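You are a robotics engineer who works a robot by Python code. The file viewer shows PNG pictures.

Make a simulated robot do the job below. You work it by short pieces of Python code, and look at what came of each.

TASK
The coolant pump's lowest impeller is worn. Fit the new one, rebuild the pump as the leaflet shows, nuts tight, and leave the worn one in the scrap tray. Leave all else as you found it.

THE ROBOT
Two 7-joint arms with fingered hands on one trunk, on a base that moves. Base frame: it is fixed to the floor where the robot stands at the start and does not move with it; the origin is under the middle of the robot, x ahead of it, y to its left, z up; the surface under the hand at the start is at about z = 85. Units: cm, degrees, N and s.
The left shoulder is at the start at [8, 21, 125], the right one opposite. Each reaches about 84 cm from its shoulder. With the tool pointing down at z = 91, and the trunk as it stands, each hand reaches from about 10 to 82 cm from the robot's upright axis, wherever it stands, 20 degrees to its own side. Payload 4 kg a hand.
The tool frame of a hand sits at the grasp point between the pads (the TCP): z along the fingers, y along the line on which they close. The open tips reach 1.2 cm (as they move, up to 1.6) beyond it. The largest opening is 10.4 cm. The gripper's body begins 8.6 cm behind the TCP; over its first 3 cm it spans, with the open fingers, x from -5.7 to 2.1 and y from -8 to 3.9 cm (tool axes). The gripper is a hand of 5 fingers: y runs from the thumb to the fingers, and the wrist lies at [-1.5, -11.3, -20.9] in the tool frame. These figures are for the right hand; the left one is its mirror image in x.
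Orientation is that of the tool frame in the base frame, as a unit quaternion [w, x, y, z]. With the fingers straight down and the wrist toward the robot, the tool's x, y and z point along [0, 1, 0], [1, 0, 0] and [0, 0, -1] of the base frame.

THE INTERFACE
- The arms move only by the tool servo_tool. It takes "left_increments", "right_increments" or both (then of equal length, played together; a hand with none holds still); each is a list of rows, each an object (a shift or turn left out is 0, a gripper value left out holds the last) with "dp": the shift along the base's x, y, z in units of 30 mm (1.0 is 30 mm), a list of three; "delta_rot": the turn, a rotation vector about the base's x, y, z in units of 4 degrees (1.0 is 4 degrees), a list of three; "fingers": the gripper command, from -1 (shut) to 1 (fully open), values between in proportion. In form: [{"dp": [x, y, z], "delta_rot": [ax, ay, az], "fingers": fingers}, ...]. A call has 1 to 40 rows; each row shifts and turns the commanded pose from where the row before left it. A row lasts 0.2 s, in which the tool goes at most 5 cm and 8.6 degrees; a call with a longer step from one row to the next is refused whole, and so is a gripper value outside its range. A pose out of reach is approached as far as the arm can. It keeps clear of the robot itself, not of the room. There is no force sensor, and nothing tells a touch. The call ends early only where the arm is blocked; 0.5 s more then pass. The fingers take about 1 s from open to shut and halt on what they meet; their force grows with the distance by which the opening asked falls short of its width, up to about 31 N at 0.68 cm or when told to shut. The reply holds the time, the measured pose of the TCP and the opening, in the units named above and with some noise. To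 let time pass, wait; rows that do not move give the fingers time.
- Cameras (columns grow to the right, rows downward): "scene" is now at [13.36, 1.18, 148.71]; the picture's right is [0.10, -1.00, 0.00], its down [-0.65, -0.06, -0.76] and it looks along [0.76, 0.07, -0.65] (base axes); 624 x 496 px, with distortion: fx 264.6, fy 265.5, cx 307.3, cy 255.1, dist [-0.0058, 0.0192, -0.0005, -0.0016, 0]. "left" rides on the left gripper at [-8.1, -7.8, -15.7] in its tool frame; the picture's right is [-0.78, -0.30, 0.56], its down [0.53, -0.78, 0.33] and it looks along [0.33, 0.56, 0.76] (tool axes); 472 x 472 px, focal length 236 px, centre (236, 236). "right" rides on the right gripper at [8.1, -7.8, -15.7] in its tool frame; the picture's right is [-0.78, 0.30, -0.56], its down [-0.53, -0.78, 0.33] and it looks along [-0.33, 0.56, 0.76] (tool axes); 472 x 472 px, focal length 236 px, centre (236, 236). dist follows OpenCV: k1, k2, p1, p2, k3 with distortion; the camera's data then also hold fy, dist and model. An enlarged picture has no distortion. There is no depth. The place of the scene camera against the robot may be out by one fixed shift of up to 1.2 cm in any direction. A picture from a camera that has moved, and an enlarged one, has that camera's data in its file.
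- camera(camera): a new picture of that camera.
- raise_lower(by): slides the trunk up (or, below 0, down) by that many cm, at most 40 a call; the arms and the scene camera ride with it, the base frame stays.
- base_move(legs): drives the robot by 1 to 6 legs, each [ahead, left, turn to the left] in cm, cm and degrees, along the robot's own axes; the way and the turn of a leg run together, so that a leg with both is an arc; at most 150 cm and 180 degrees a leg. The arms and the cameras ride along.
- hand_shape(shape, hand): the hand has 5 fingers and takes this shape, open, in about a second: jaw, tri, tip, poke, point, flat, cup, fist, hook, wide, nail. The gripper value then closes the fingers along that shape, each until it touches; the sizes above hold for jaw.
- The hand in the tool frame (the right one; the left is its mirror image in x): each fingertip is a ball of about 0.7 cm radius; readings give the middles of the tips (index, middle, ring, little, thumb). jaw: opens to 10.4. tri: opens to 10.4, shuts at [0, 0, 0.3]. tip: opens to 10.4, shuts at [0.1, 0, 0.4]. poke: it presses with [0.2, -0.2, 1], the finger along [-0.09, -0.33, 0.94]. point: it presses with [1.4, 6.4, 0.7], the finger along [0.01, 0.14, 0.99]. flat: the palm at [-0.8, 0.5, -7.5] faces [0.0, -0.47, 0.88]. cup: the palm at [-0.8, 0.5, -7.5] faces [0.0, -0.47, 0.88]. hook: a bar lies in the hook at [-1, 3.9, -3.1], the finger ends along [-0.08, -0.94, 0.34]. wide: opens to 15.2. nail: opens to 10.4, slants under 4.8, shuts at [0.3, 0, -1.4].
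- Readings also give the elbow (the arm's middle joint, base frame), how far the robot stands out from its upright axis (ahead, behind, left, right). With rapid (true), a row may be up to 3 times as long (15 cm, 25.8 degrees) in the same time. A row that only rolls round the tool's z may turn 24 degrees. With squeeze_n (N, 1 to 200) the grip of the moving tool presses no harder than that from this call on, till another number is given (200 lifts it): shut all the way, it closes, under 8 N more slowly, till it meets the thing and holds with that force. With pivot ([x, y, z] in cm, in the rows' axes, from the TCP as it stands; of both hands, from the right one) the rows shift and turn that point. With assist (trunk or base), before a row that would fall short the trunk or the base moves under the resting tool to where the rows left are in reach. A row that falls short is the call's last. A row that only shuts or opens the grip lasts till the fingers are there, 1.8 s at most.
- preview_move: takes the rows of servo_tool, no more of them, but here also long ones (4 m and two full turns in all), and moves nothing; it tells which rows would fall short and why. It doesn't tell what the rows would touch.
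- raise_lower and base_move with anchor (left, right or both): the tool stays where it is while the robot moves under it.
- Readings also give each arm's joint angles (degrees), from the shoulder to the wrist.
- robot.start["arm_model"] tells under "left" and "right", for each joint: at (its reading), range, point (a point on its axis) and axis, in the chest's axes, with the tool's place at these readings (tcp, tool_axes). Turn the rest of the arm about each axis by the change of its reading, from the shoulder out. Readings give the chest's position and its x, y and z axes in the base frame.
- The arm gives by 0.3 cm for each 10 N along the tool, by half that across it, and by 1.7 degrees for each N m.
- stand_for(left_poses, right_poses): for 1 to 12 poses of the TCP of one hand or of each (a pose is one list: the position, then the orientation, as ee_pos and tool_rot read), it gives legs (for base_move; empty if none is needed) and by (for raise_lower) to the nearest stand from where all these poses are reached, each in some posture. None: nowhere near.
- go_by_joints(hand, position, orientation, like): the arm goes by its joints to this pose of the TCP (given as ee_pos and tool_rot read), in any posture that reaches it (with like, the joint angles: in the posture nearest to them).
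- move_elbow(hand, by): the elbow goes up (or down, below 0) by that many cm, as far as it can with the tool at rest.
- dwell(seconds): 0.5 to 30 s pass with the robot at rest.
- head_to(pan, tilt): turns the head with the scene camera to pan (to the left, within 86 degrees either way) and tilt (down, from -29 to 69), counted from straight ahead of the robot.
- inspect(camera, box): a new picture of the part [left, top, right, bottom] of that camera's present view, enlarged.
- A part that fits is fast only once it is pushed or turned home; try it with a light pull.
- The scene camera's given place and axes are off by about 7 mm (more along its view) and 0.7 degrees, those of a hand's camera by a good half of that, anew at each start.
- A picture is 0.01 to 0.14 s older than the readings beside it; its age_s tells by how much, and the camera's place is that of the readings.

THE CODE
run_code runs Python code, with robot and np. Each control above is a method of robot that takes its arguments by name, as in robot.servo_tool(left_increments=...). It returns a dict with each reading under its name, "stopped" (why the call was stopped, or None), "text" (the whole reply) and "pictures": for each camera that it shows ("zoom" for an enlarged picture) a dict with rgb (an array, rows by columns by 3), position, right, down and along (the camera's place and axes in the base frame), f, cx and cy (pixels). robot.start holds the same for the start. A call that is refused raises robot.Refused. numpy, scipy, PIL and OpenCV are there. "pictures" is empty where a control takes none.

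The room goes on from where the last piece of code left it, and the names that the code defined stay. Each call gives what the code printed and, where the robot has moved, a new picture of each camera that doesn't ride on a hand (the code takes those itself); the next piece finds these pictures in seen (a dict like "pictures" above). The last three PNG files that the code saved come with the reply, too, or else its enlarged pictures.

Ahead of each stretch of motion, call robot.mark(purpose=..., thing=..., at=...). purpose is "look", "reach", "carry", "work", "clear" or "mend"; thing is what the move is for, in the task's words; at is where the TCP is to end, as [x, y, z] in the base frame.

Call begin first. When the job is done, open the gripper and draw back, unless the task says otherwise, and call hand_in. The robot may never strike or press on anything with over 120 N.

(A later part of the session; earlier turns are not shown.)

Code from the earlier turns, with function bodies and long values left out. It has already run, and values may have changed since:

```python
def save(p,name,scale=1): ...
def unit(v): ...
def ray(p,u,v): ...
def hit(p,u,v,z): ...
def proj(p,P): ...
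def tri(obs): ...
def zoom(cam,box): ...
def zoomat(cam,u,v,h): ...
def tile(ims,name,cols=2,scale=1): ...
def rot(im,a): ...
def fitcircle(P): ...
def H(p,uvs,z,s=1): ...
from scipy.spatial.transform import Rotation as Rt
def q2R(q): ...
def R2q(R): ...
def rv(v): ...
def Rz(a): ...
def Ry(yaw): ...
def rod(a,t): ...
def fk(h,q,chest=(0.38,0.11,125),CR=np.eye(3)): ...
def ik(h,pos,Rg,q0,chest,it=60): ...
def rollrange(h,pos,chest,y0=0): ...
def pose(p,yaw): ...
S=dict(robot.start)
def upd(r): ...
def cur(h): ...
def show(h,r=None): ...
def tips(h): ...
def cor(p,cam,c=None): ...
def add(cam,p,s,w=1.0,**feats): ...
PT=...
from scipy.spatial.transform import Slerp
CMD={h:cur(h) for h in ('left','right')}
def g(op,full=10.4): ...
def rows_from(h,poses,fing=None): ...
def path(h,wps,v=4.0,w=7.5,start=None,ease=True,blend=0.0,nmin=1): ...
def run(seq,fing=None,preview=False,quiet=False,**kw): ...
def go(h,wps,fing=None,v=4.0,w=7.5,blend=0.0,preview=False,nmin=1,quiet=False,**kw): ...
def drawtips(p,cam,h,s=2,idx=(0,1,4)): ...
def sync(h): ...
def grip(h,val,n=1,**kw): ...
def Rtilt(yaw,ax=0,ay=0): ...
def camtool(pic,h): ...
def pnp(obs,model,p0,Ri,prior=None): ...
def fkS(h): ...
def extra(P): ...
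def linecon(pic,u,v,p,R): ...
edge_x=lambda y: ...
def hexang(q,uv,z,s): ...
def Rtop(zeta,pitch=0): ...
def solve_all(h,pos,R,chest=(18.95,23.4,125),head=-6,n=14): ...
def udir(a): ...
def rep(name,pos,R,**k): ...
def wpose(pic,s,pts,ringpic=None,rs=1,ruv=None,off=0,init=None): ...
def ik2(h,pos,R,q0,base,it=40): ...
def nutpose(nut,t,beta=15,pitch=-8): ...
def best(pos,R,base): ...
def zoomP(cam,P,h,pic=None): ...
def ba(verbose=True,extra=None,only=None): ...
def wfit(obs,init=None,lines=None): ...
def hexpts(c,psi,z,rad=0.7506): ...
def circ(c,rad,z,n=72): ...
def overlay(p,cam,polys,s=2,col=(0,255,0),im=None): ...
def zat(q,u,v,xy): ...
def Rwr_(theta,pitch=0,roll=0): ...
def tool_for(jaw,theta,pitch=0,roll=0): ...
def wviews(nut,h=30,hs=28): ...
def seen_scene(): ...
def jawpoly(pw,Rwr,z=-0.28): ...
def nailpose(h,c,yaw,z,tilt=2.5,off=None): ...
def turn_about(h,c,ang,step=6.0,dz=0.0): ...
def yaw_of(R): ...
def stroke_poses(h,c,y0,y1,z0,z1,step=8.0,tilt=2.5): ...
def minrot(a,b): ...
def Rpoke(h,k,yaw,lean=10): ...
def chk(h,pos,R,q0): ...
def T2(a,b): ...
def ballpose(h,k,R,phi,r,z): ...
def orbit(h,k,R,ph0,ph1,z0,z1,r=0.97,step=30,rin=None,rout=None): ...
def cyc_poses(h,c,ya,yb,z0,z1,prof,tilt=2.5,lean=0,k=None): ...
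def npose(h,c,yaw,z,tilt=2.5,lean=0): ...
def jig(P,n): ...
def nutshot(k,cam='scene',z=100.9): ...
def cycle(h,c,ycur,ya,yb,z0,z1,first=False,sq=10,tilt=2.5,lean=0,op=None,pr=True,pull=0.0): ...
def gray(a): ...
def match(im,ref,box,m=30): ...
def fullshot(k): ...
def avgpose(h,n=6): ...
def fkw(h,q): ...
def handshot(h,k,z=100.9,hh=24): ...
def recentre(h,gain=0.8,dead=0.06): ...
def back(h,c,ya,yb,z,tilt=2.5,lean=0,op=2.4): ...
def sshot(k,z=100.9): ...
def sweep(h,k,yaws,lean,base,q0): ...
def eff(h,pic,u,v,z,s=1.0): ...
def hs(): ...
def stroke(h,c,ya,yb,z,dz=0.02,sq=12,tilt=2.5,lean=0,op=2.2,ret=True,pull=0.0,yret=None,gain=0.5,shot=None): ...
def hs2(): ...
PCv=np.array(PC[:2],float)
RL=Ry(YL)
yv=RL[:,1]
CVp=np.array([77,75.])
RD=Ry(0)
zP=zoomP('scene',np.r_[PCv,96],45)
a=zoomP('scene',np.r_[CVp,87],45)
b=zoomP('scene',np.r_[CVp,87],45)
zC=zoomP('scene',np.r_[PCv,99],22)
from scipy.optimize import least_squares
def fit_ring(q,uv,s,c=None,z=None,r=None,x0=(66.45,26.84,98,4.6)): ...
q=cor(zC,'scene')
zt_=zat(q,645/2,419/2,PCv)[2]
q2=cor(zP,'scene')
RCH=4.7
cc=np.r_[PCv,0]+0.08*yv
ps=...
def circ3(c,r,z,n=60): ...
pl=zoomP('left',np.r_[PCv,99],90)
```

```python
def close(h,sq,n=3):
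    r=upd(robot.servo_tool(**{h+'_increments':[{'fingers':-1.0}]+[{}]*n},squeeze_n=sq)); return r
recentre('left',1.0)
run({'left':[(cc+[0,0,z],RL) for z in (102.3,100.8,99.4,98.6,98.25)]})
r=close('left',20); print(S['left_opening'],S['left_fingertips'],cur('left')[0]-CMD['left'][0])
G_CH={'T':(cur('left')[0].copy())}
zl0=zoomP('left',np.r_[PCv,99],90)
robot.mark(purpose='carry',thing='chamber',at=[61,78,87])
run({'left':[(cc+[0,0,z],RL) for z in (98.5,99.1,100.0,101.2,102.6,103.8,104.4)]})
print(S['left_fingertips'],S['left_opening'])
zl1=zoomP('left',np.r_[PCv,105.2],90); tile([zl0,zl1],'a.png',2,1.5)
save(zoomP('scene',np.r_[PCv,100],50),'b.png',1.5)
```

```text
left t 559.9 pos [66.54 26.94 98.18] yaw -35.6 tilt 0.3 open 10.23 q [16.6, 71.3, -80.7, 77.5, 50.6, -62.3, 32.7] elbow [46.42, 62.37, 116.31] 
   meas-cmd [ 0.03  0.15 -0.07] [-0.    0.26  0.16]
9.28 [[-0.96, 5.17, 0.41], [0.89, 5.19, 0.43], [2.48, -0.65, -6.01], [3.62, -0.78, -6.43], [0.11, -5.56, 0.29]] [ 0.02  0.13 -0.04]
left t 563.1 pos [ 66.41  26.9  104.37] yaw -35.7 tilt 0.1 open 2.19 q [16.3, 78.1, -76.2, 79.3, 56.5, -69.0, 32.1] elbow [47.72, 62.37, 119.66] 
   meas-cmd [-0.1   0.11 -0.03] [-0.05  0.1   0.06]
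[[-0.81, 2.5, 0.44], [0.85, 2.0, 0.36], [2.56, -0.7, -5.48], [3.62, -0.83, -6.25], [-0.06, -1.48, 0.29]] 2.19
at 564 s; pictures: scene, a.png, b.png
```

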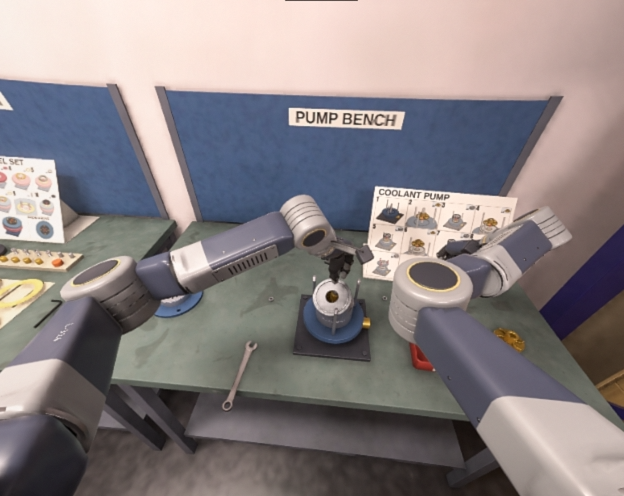

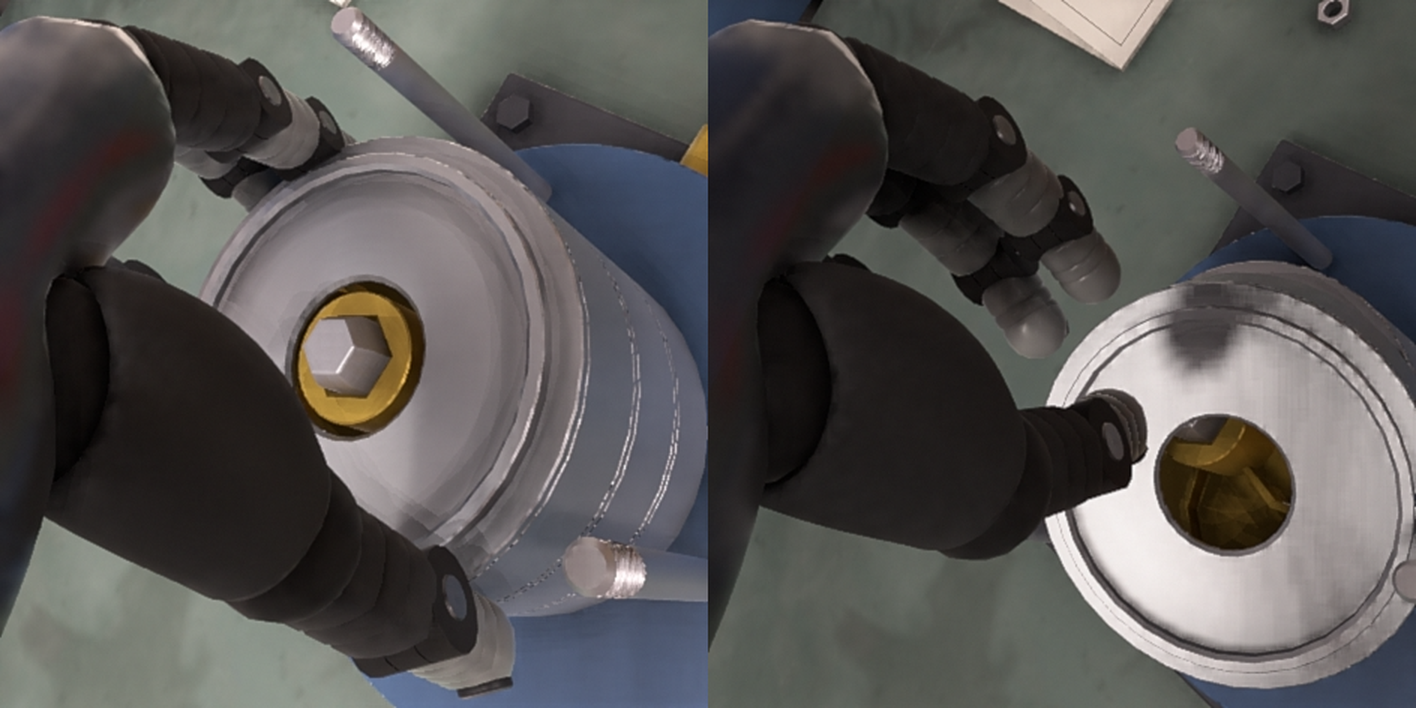

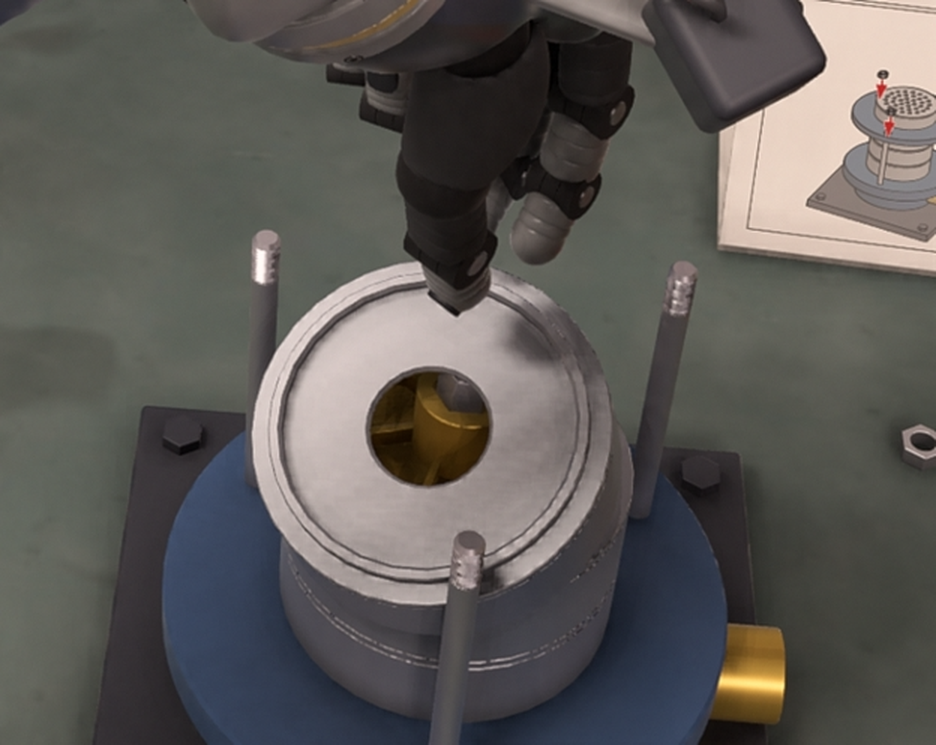

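```python
def toolplane(pic,h,u,v,x,pose):
    q=cor(pic,h); p,R=pose; o=R.T@(q['position']-p); d=R.T@ray(q,u,v); return o+d*(x-o[0])/d[0]
def campose(pic,h):
    # tool pose from the (uncorrected) camera data of the picture
    sgn=-1 if h=='left' else 1
    Rc_t=np.array([[-0.78,0.30*sgn,-0.56*sgn],[-0.53*sgn,-0.78,0.33],[-0.33*sgn,0.56,0.76]]).T
    return None
pose0=(G_CH['T'],RL@rv(np.radians([0,0,0])))
for nm,uv,x in (('thumb IP',(455,597),-0.85),('thumb tip',(480,655),0),('thumb MCP',(300,540),0),('idx DIP',(326,125),-1.6),('idx PIP',(268,92),-1.6)):
    print(nm,toolplane(zl0,'left',uv[0]/1.5,uv[1]/1.5,x,pose0).round(2))
zS=zoomP('scene',np.r_[PCv,99],32); save(zS,'b.png',2)
zL=zoomP('left',np.r_[PCv+[-1,1],99],85); save(zL,'a.png',2)
print(S['left_fingertips'])
```

```text
thumb IP [-0.85 -5.2  -1.67]
thumb tip [ 0.   -5.85  0.25]
thumb MCP [ 0.   -4.05 -4.28]
idx DIP [-1.6   5.01 -1.24]
idx PIP [-1.6   4.7  -3.44]
[[-0.81, 2.5, 0.44], [0.85, 2.0, 0.36], [2.56, -0.7, -5.48], [3.62, -0.83, -6.25], [-0.06, -1.48, 0.29]]
at 564 s; pictures: b.png, a.png
```

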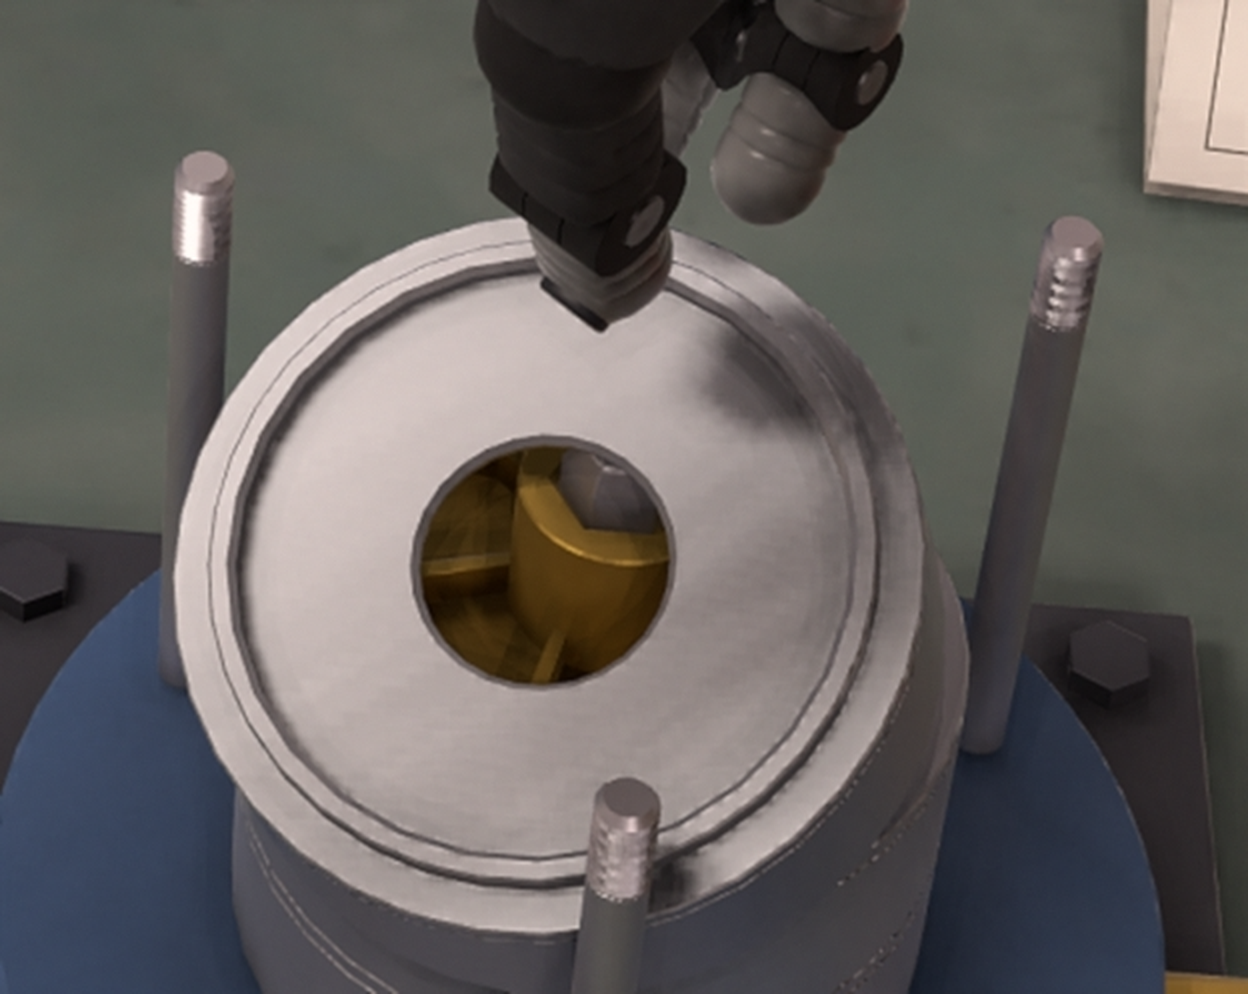

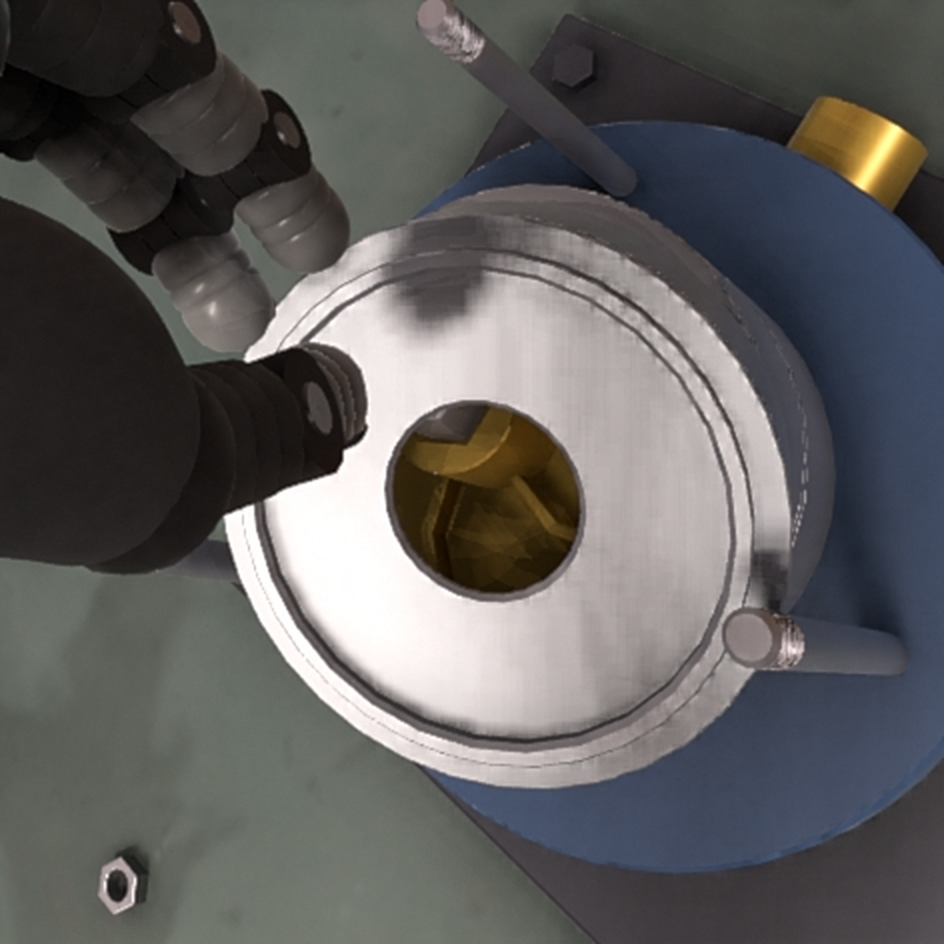

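```python
def fit_disc(views,x0):
    """views: [(pic_cor,scale,[(r,dz,[(u,v)..])..])]; x=(cx,cy,cz,nx,ny)"""
    def f(x):
        c=x[:3]; n=unit([x[3],x[4],1.0]); out=[]
        for q,s,rings in views:
            o=np.array(q['position'])
            for r,dz,uv in rings:
                c2=c+dz*n
                for u,v in uv:
                    d=ray(q,u/s,v/s); X=o+d*((c2-o)@n)/(d@n); out.append(np.linalg.norm(X-c2)-r)
        return out
    o=least_squares(f,x0); n=unit([o.x[3],o.x[4],1.0])
    print('centre',o.x[:3].round(2),'normal',n.round(3),'tilt',np.degrees(np.arccos(n[2])).round(1),'toward',np.degrees(np.arctan2(n[1],n[0])).round(1),'rms',np.sqrt(np.mean(np.square(o.fun))).round(3))
    return o.x[:3],n
vs=[(cor(zS,'scene'),2,[(4.7,0,[(175,570),(230,400),(400,245),(750,260),(880,400),(925,540),(880,720),(760,870),(660,915),(530,932),(380,895),(240,785),(190,670)]),(1.69,0,[(413,560),(545,435),(677,560),(545,688)])]),
    (cor(zL,'left'),2,[(4.7,0,[(225,520),(250,600),(330,705),(440,772),(540,787),(650,765),(740,695),(790,570),(775,440),(700,320),(600,245),(480,214),(380,228)]),(1.69,0,[(386,490),(475,400),(585,510),(495,602)])])]
cT,nT=fit_disc(vs,[65,28,100,-0.3,0.2])
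fit_disc(vs[:1],[65,28,100,-0.3,0.2]); fit_disc(vs[1:],[65,28,100,-0.3,0.2])
for k in 'ABC':
    best_=min(((np.linalg.norm(np.cross(np.r_[PT[k][:2],z]-cT,nT)),round(z,1),round((np.r_[PT[k][:2],z]-cT)@nT,2)) for z in np.arange(95,101.1,0.1) if -2.95<(np.r_[PT[k][:2],z]-cT)@nT<0.3),default=None); print(k,best_)
print(cur('left'))
```

```text
centre [64.58 28.06 99.9 ] normal [-0.35  0.25  0.9 ] tilt 25.9 toward 144.5 rms 0.038
centre [64.62 28.05 99.86] normal [-0.38  0.23  0.9 ] tilt 26.1 toward 148.4 rms 0.033
centre [64.59 28.08 99.92] normal [-0.33  0.26  0.91] tilt 24.9 toward 141.2 rms 0.026
A (np.float64(4.919699653086821), np.float64(98.5), np.float64(0.26))
B (np.float64(8.076168784013342), np.float64(100.5), np.float64(-2.93))
C (np.float64(6.779527584297902), np.float64(97.8), np.float64(-2.88))
(array([ 66.41,  26.9 , 104.37]), array([[ 0.58,  0.81, -0.  ],
       [ 0.81, -0.58, -0.  ],
       [-0.  , -0.  , -1.  ]]))
at 564 s; pictures: none, as the robot has not moved
```

```python
robot.mark(purpose='mend',thing='chamber',at=(cT-0.45*nT).round(1).tolist())
RT_=minrot([0,0,1],nT)@RL
yT=RT_[:,1]
pg=cT-0.45*nT+0.08*yT
recentre('left',0.7)
p0,R0c=CMD['left']
ps=[(p0+[0,0,0.1],R0c)]+path('left',[(pg+3.2*nT,RT_)],v=1.2,w=5,start=(p0+[0,0,0.1],R0c))
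run({'left':ps},{'left':[1.0]})
print(S['left_opening'],S['left_fingertips'])
zL2=zoomP('left',cT,90)
def ring3(c,n,r,m=60):
    a=np.linspace(0,2*np.pi,m); Rr=minrot([0,0,1],n); return c+(np.c_[r*np.cos(a),r*np.sin(a),0*a])@Rr.T
save({'rgb':overlay(zL2,'left',[ring3(cT,nT,4.7),ring3(cT,nT,1.69)])},'a.png')
```

```text
left t 570.5 pos [ 63.49  28.77 102.49] yaw -35.9 tilt 25.8 open 9.8 q [35.2, 59.2, -86.9, 103.9, 18.3, -50.3, 47.6] elbow [40.1, 69.85, 110.63] 
   meas-cmd [-0.17  0.05  0.08] [ 0.14 -0.05  0.01]
9.8 [[-0.93, 5.61, 0.39], [0.81, 5.88, 0.41], [2.56, -0.7, -5.48], [3.62, -0.83, -6.25], [0.03, -6.06, 0.11]]
at 571 s; pictures: scene, a.png
```

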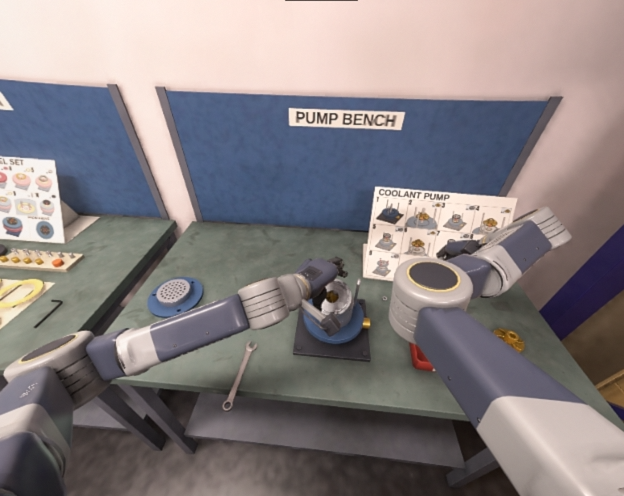

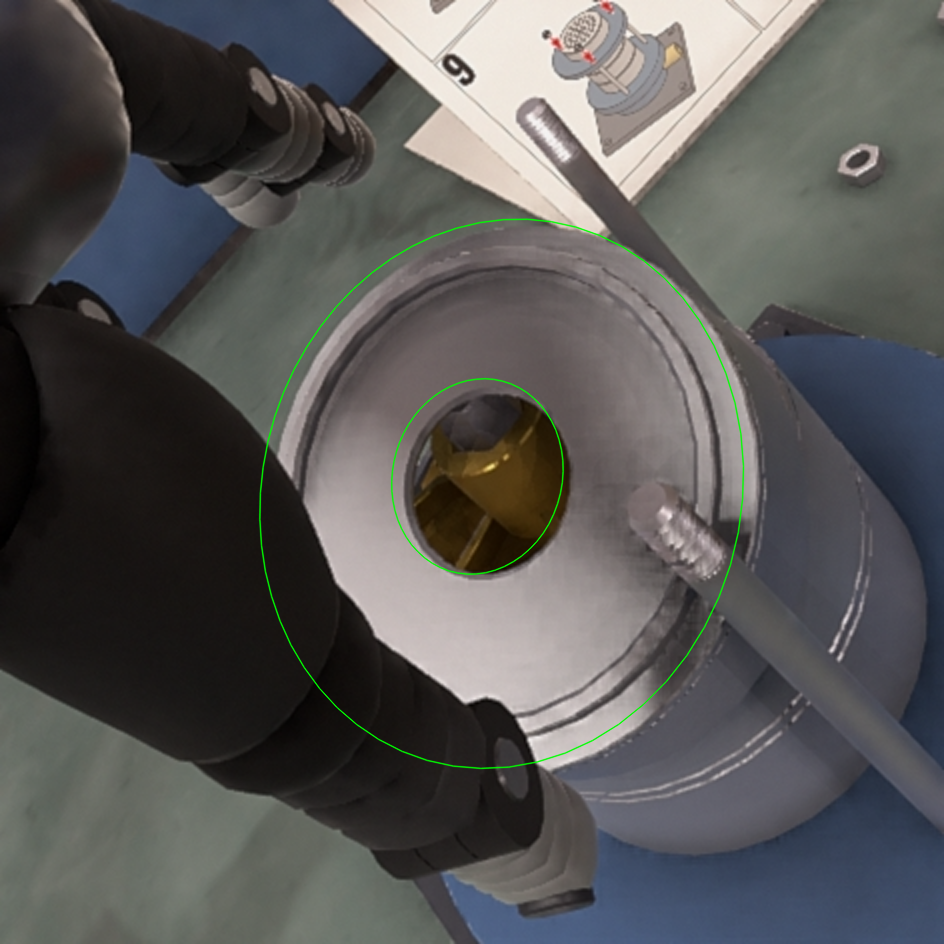

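```python
v3=(cor(zL2,'left'),2,[(4.7,0,[(280,440),(330,325),(420,250),(530,222),(640,252),(720,335),(757,440),(750,550),(705,655),(620,735),(555,770)]),(1.69,0,[(402,490),(487,385),(574,480),(482,581)])])
c3,n3=fit_disc([v3],[65,28,100,-0.3,0.2]); c4,n4=fit_disc(vs+[v3],[65,28,100,-0.3,0.2])
zL3=zoomP('left',cT,90); print(np.array(zL3['position'])-zL2['position'], np.abs(zL3['rgb'].astype(int)-zL2['rgb']).mean())
save({'rgb':overlay(zL3,'left',[ring3(c3,n3,4.7),ring3(c3,n3,1.69),ring3(c3+0.33*n3,n3,4.2)]+[circ3(PT[k],0.3,101.07) for k in 'AB'])},'a.png')
save(zoomP('scene',np.r_[PCv,99],40),'b.png',1.5)
```

```text
centre [64.36 28.03 99.82] normal [-0.35  0.26  0.9 ] tilt 26.0 toward 143.6 rms 0.029
centre [64.6  28.04 99.74] normal [-0.36  0.23  0.9 ] tilt 25.7 toward 147.4 rms 0.077
[0.02 0.01 0.01] 8.075291163937566
at 574 s; pictures: a.png, b.png
```

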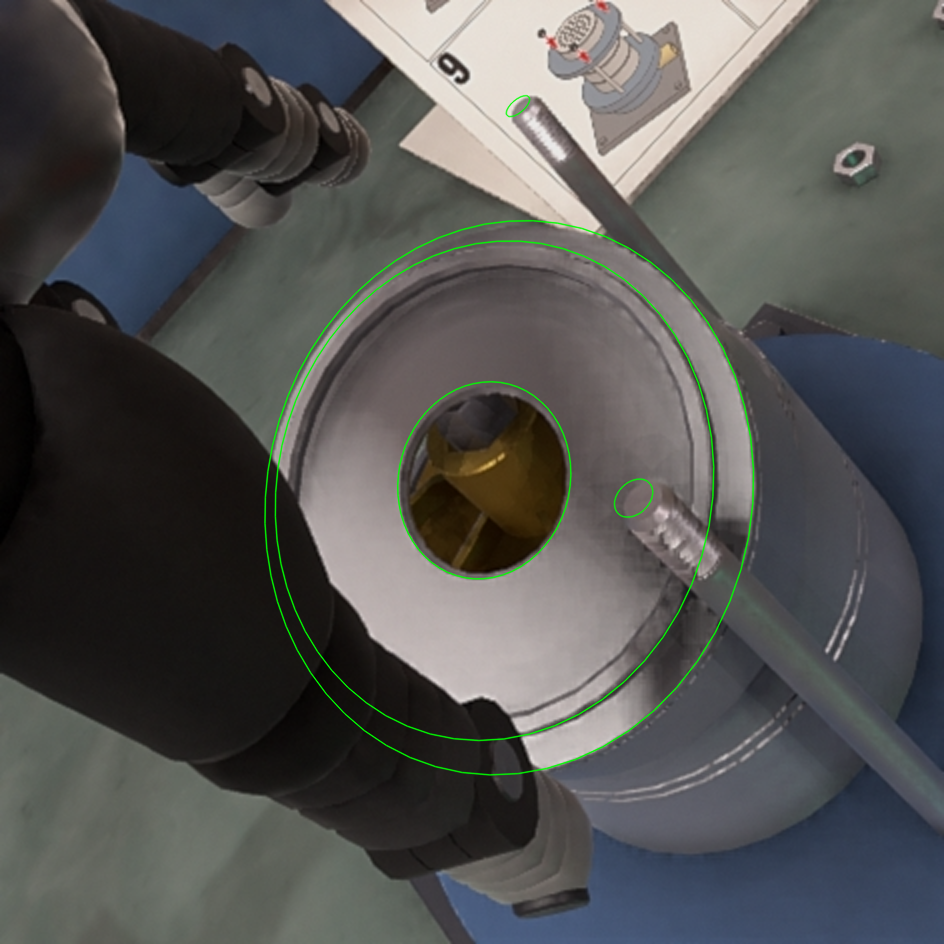

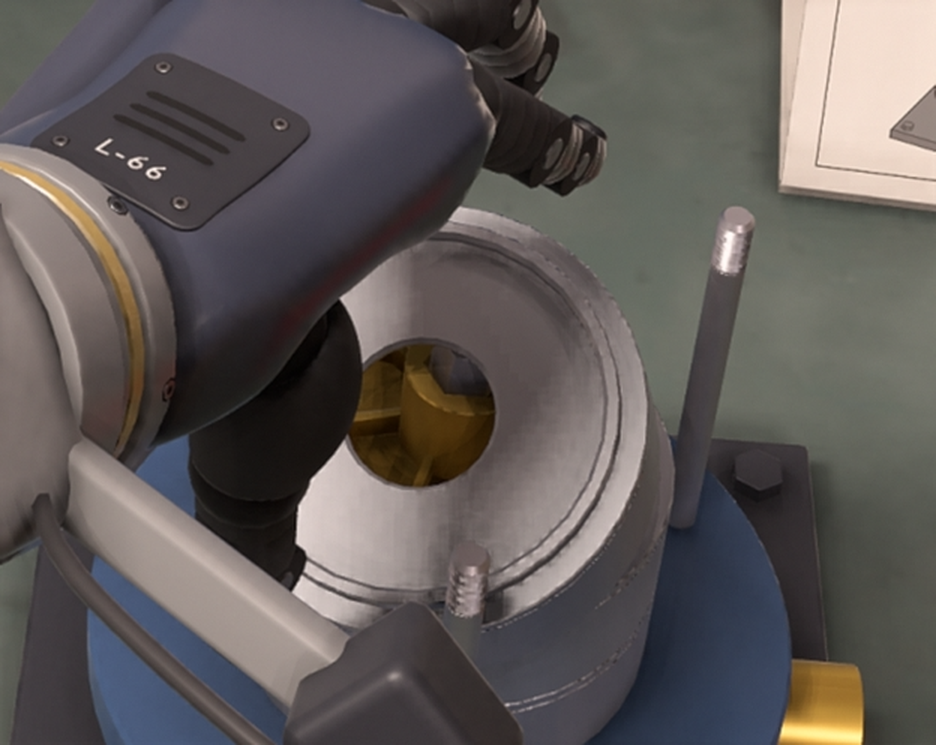

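```python
recentre('left',1.0,0)
pg=c3-0.5*n3+0.06*yT
run({'left':[(pg+d*n3,RT_) for d in (2.5,1.4,0.5,0)]})
r=close('left',25,6); print(S['left_opening'],S['left_fingertips'],cur('left')[0]-CMD['left'][0])
zl0=zoomP('left',c3,90)
run({'left':[(pg+[0.05*d,-0.04*d,d],RT_) for d in (0.15,0.45,0.8,1.1)]})
print(S['left_opening'],S['left_fingertips'])
zl1=zoomP('left',c3+[0,0,1.1],90); tile([zl0,zl1],'a.png',2,1.7)
```

```text
left t 576.7 pos [64.72 27.78 99.35] yaw -35.9 tilt 25.7 open 9.8 q [33.4, 55.4, -87.9, 98.3, 14.2, -45.9, 47.5] elbow [40.0, 68.48, 109.29] 
   meas-cmd [ 0.14 -0.09 -0.05] [0.24 0.01 0.03]
9.19 [[-0.94, 5.36, 0.46], [0.88, 5.25, 0.42], [2.53, -0.6, -6.3], [3.64, -0.65, -6.92], [-0.07, -5.24, 0.29]] [ 0.06 -0.02  0.02]
left t 579.7 pos [ 64.87  27.78 100.28] yaw -35.8 tilt 25.5 open 9.17 q [33.0, 56.7, -87.0, 98.8, 16.0, -47.1, 47.1] elbow [40.59, 68.61, 109.39] 
   meas-cmd [ 0.23 -0.04 -0.22] [0.38 0.23 0.13]
9.17 [[-0.9, 5.32, 0.47], [0.88, 5.25, 0.42], [2.5, -0.48, -6.51], [3.66, -0.57, -7.15], [-0.07, -5.24, 0.29]]
at 580 s; pictures: scene, a.png
```

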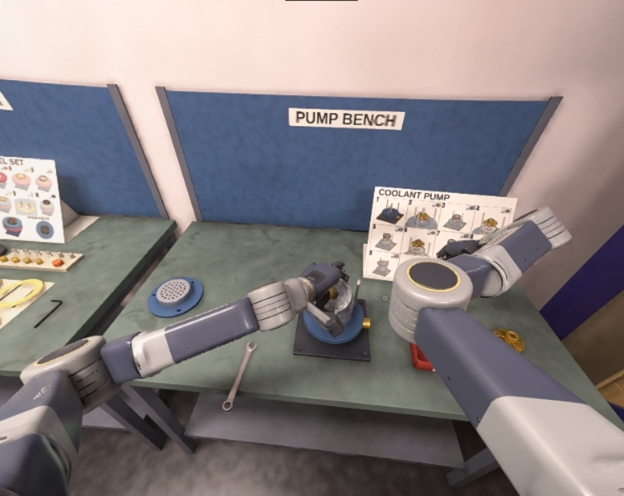

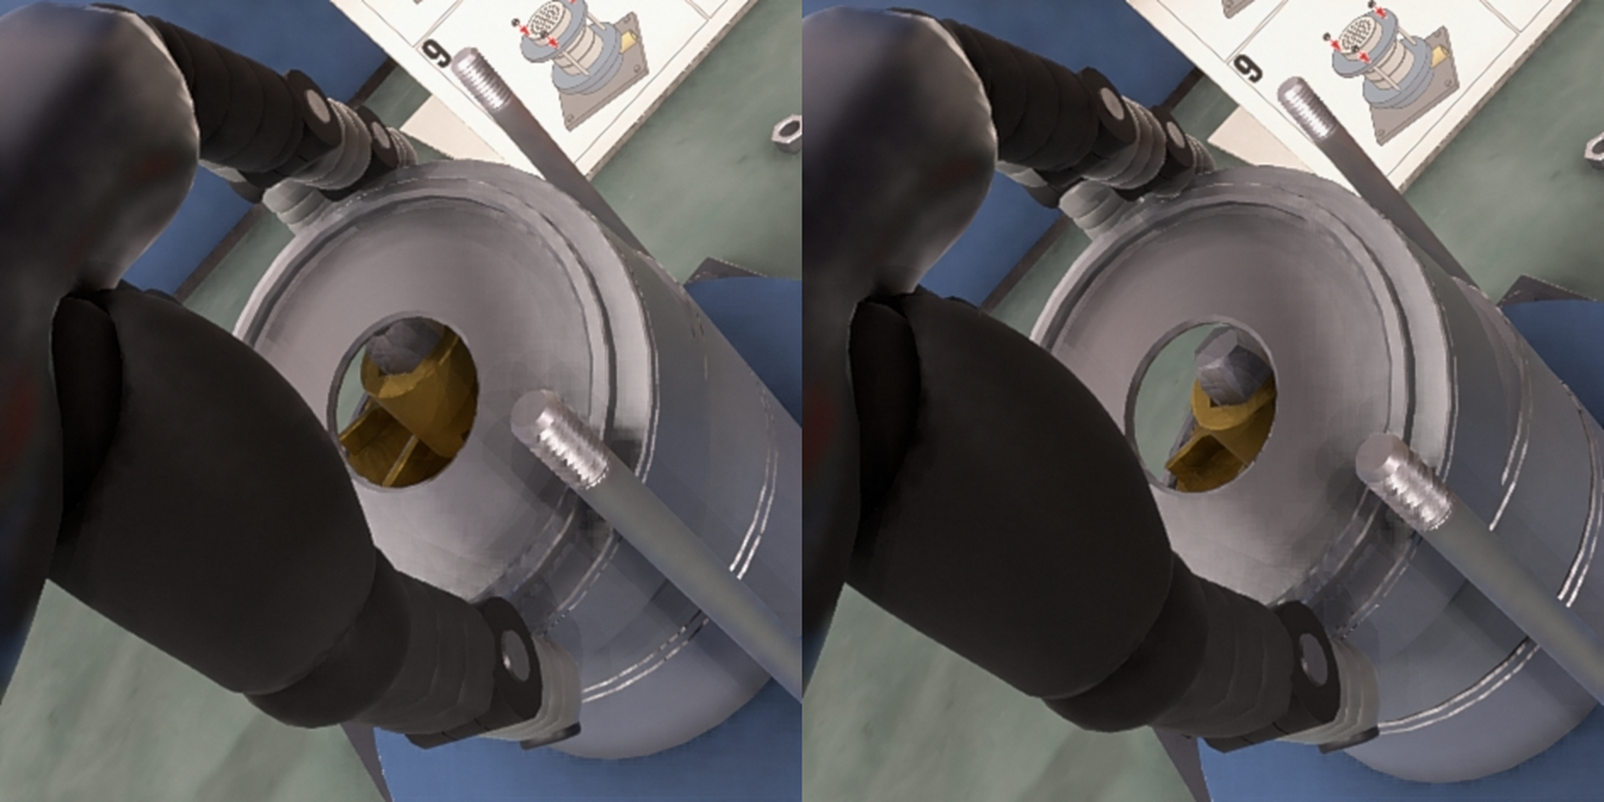

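```python
p0,_=CMD['left']
ps=[(p0+[0,0,d],RT_) for d in (0.3,0.8,1.4,2.0)]
run({'left':ps})
print(S['left_opening'],S['left_fingertips'])
zl2=zoomP('left',c3+[0,0,3.1],90); zs_=zoomP('scene',np.r_[PCv,97],45)
save(zl2,'a.png',1.7); save(zs_,'b.png',1.5)
```

```text
left t 581.0 pos [ 64.77  27.9  102.23] yaw -35.9 tilt 25.6 open 9.17 q [32.5, 59.8, -85.5, 100.6, 19.1, -49.5, 47.1] elbow [41.43, 68.56, 110.71] 
   meas-cmd [ 0.13  0.08 -0.27] [0.29 0.16 0.01]
9.17 [[-0.9, 5.32, 0.47], [0.87, 5.3, 0.34], [2.5, -0.48, -6.51], [3.66, -0.57, -7.15], [-0.11, -5.23, 0.29]]
at 581 s; pictures: scene, a.png, b.png
```

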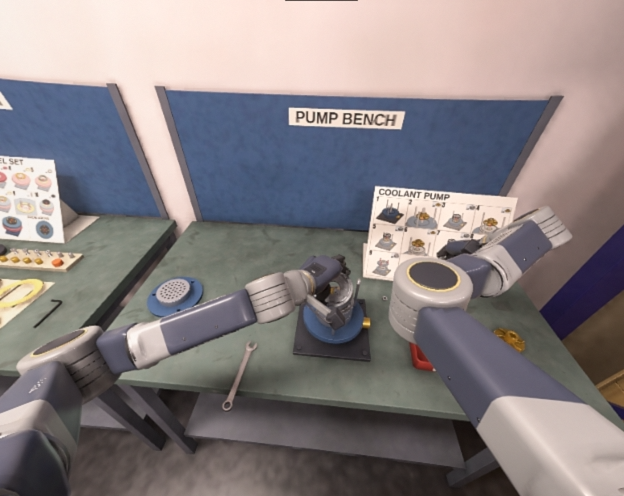

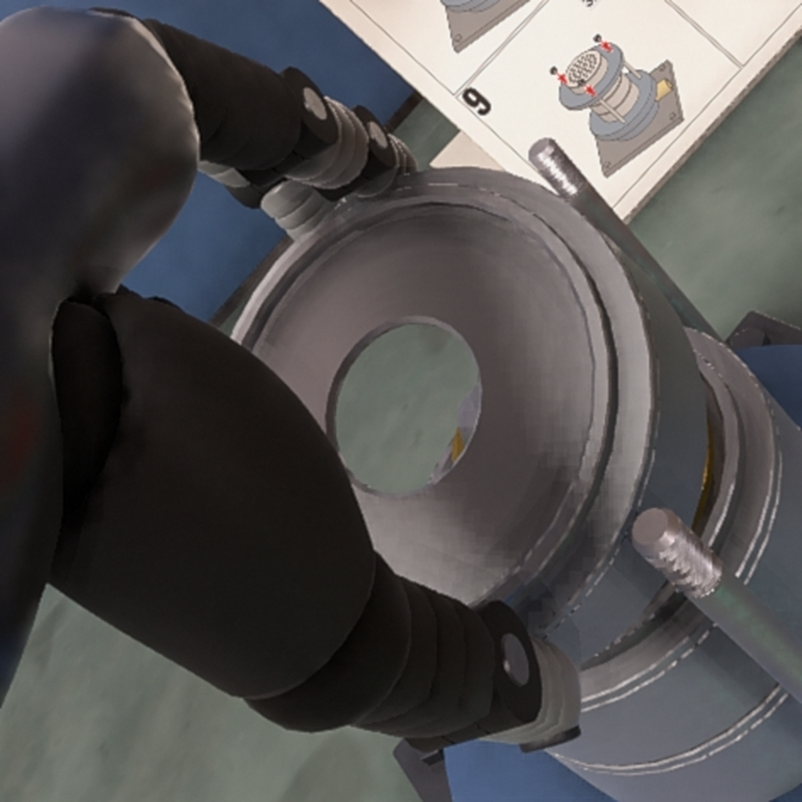

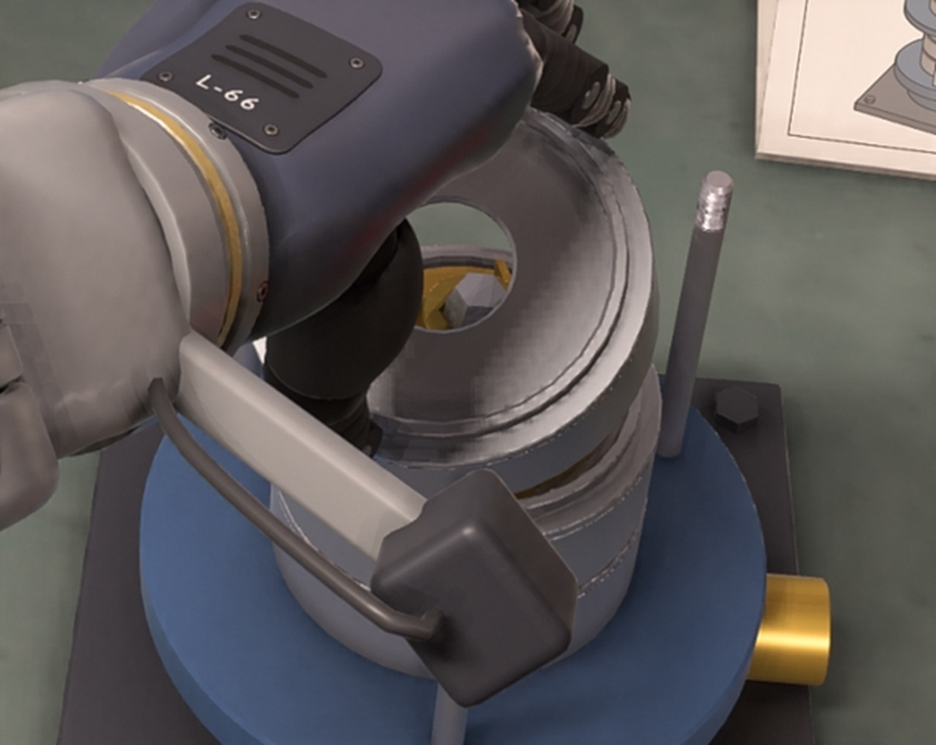

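```python
LAY={'chT':np.array([60.5,77.5]),'imT':np.array([62,65.]),'chM':np.array([77,58.]),'imM':np.array([65,55.5])}
robot.mark(purpose='carry',thing='chamber',at=[60.5,77.5,87.6])
p0,_=CMD['left']; c=LAY['chT']
Rm=Slerp([0,1],Rt.from_matrix([RT_,RL]))(0.55).as_matrix()
ps=path('left',[(p0+[0.3,-0.2,4.0],Rm),(np.array([65,40,105.5]),Ry(-30)),(np.array([62,66,96]),Ry(-8)),(np.r_[c,92],RD),(np.r_[c,88.6],RD)],v=3.5,w=5,blend=1.2)+[(np.r_[c,88.0],RD),(np.r_[c,87.6],RD)]
run({'left':ps})
print(S['left_opening'],S['left_fingertips'])
zl2=zoomP('left',np.r_[c,88],90); save(zl2,'a.png',1.5)
zI=zoomP('scene',np.r_[PCv,97.5],24); save(zI,'b.png',2)
```

```text
left t 585.9 pos [60.71 77.58 87.79] yaw -0.0 tilt 0.4 open 9.25 q [91.5, 58.5, -92.4, 84.0, 58.4, -47.3, 0.5] elbow [18.57, 81.12, 110.29] 
   meas-cmd [0.21 0.08 0.19] [ 0.08 -0.41  0.  ]
9.25 [[-0.79, 5.45, 0.41], [0.8, 5.29, 0.47], [2.5, -0.48, -6.51], [3.66, -0.57, -7.15], [0.01, -5.11, 0.24]]
at 586 s; pictures: scene, a.png, b.png
```

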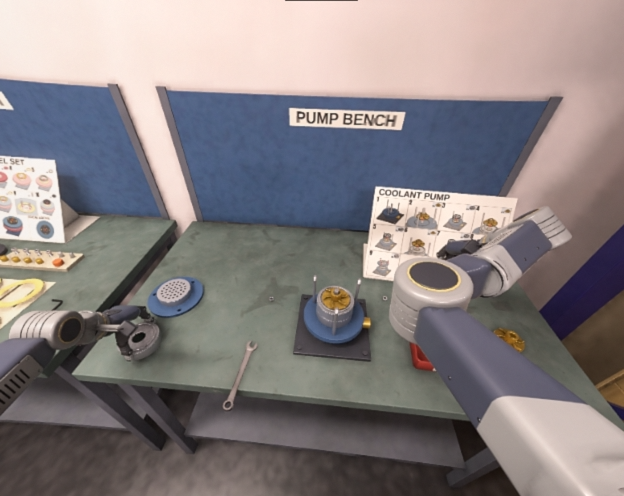

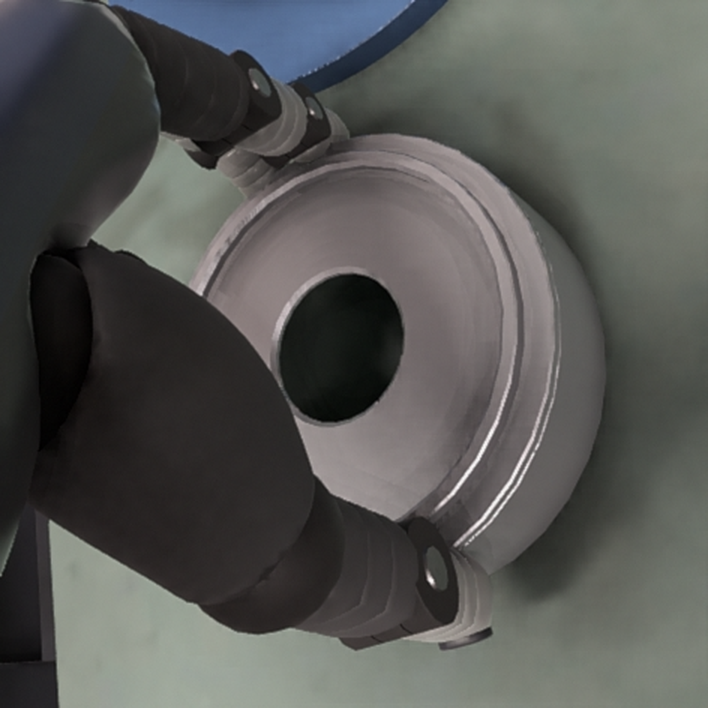

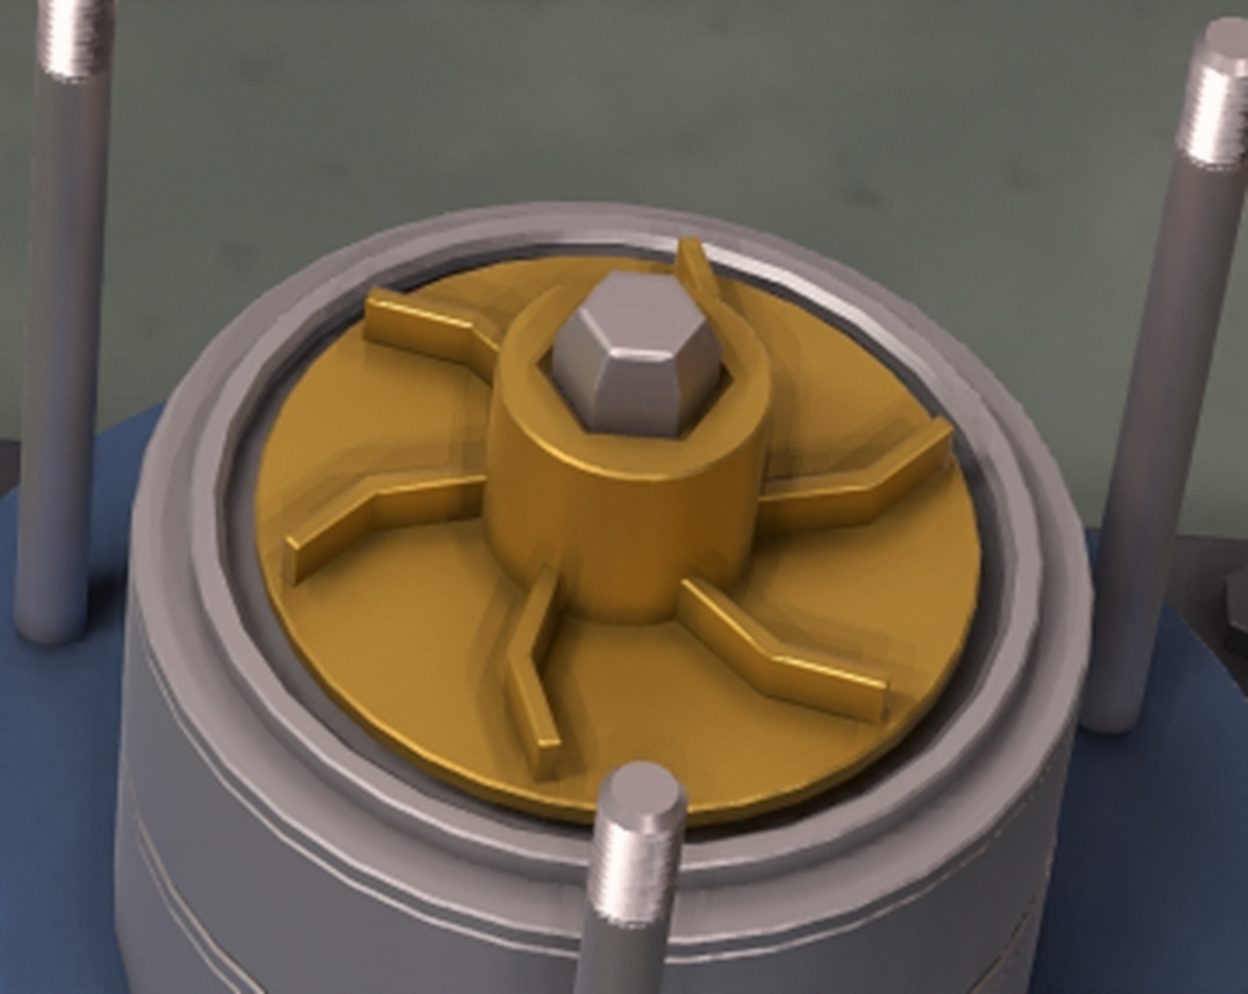

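```python
v=(cor(zl2,'left'),1.5,[(4.7,0,[(200,278),(260,190),(380,133),(450,150),(510,200),(548,280),(556,360),(540,440),(505,505),(468,543)]),(1.69,0,[(270,365),(345,268),(405,335),(330,427)])])
c5,n5=fit_disc([v],[60.5,77.5,88,0,0.2])
p,R=cur('left'); print('in tool',(R.T@(c5-p)).round(2),(R.T@n5).round(2))
zz=zoomP('scene',np.r_[c,87],30); save(zz,'a.png',1.5)
```

```text
centre [60.71 77.78 88.13] normal [0.01 0.04 1.  ] tilt 2.1 toward 71.4 rms 0.061
in tool [ 0.2  -0.   -0.34] [ 0.04  0.02 -1.  ]
at 586 s; pictures: a.png
```

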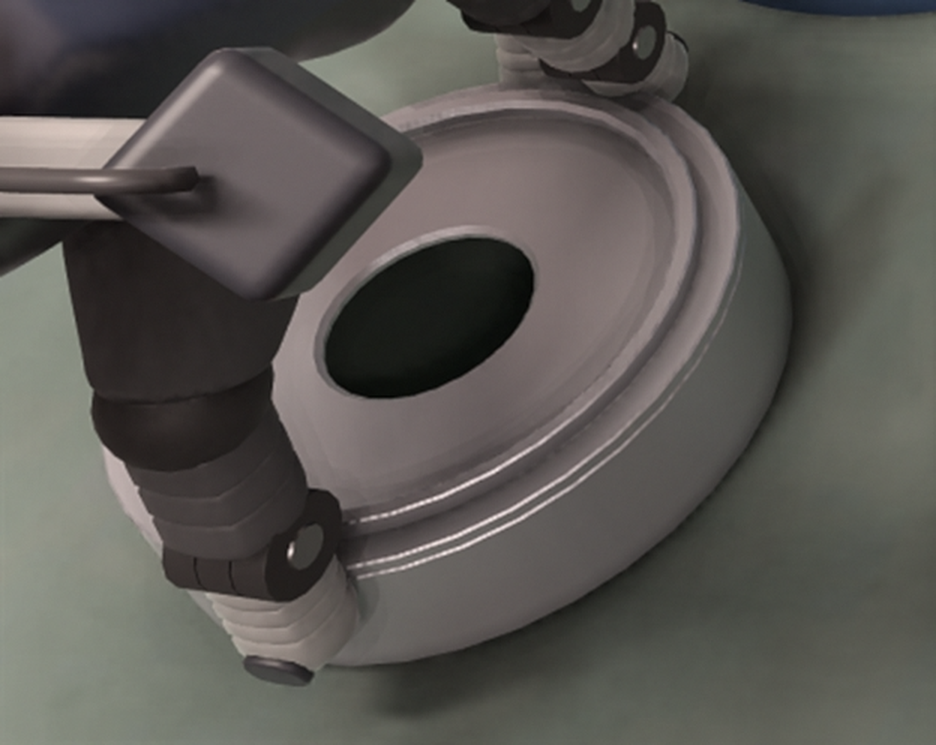

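```python
LAY['chT']=c5[:2].copy()
q=cor(zI,'scene')
print('disc',fit_ring(q,[(256,490),(980,560),(500,266),(830,320),(420,755),(860,755),(300,640)],2,c=PCv,x0=(0,0,97,3.5)))
print('hubtop',fit_ring(q,[(497,360),(772,385),(640,478),(540,445),(730,450)],2,c=PCv,x0=(0,0,99,1.3)))
print('hub foot',fit_ring(q,[(620,622),(520,575),(720,590)],2,c=PCv,r=1.33,x0=(0,0,97,1.3)))
print('vane top at hub',fit_ring(q,[(550,570),(692,578)],2,c=PCv,r=1.33,x0=(0,0,97,1.3)))
print('ch top',fit_ring(q,[(133,520),(570,202),(1090,620),(680,945),(250,795),(990,840)],2,c=PCv,x0=(0,0,96,4.7)))
robot.mark(purpose='clear',thing='chamber',at=[61,76,93])
p0,_=CMD['left']
run({'left':[(p0,RD)]},{'left':[1.0]},quiet=True)
print(S['left_fingertips'])
recentre('left',0.7)
robot.mark(purpose='reach',thing='impeller',at=[66.5,26.8,98.8])
ci=np.r_[PCv,0]
ps=path('left',[(p0+[0,0,4.5],RD),(np.array([62,62,100]),Ry(-12)),(np.array([65.5,37,105.5]),Ry(-31)),(ci+[0,0,105],RL),(ci+[0,0,102.8],RL)],v=4.0,blend=1.0)
run({'left':ps},{'left':[None,None,None,g(5.0)]})
print(S['left_fingertips'],S['left_opening'])
pl=zoomP('left',np.r_[PCv,99],80)
save({'rgb':overlay(pl,'left',[circ3(PCv,1.33,99.2),hexpts(PCv,24,100.08,0.61)])},'a.png')
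```

```text
disc ((array([66.45, 26.84]), np.float64(97.02558275305627), np.float64(3.580943146004551)), array([ 0.  , -0.  , -0.04,  0.04,  0.03, -0.02, -0.02]))
hubtop ((array([66.45, 26.84]), np.float64(99.22005128543424), np.float64(1.3253838231825927)), array([ 0.02, -0.  ,  0.01,  0.03, -0.05]))
hub foot ((array([66.45, 26.84]), np.float64(97.13945040295225), 1.33), array([ 0.03, -0.04, -0.01]))
vane top at hub ((array([66.45, 26.84]), np.float64(97.58349893362995), 1.33), array([ 0.01, -0.02]))
ch top ((array([66.45, 26.84]), np.float64(96.52502018201331), np.float64(4.782869601571364)), array([ 0.01,  0.02, -0.06, -0.03,  0.02,  0.04]))
[[-0.87, 4.98, 0.52], [0.98, 5.88, 0.44], [2.5, -0.48, -6.51], [3.66, -0.57, -7.15], [0.01, -5.44, 0.2]]
left t 594.9 pos [ 66.71  26.76 103.01] yaw -35.8 tilt 0.0 open 4.92 q [16.2, 78.6, -79.4, 78.2, 57.2, -65.7, 32.8] elbow [47.35, 62.7, 119.6] 
   meas-cmd [ 0.26 -0.08  0.21] [ 0.    0.   -0.04]
[[-0.9, 3.21, 0.34], [1.01, 3.17, 0.42], [2.48, -0.75, -5.5], [3.62, -0.79, -6.08], [0.02, -3.29, 0.31]] 4.92
at 595 s; pictures: scene, a.png
```

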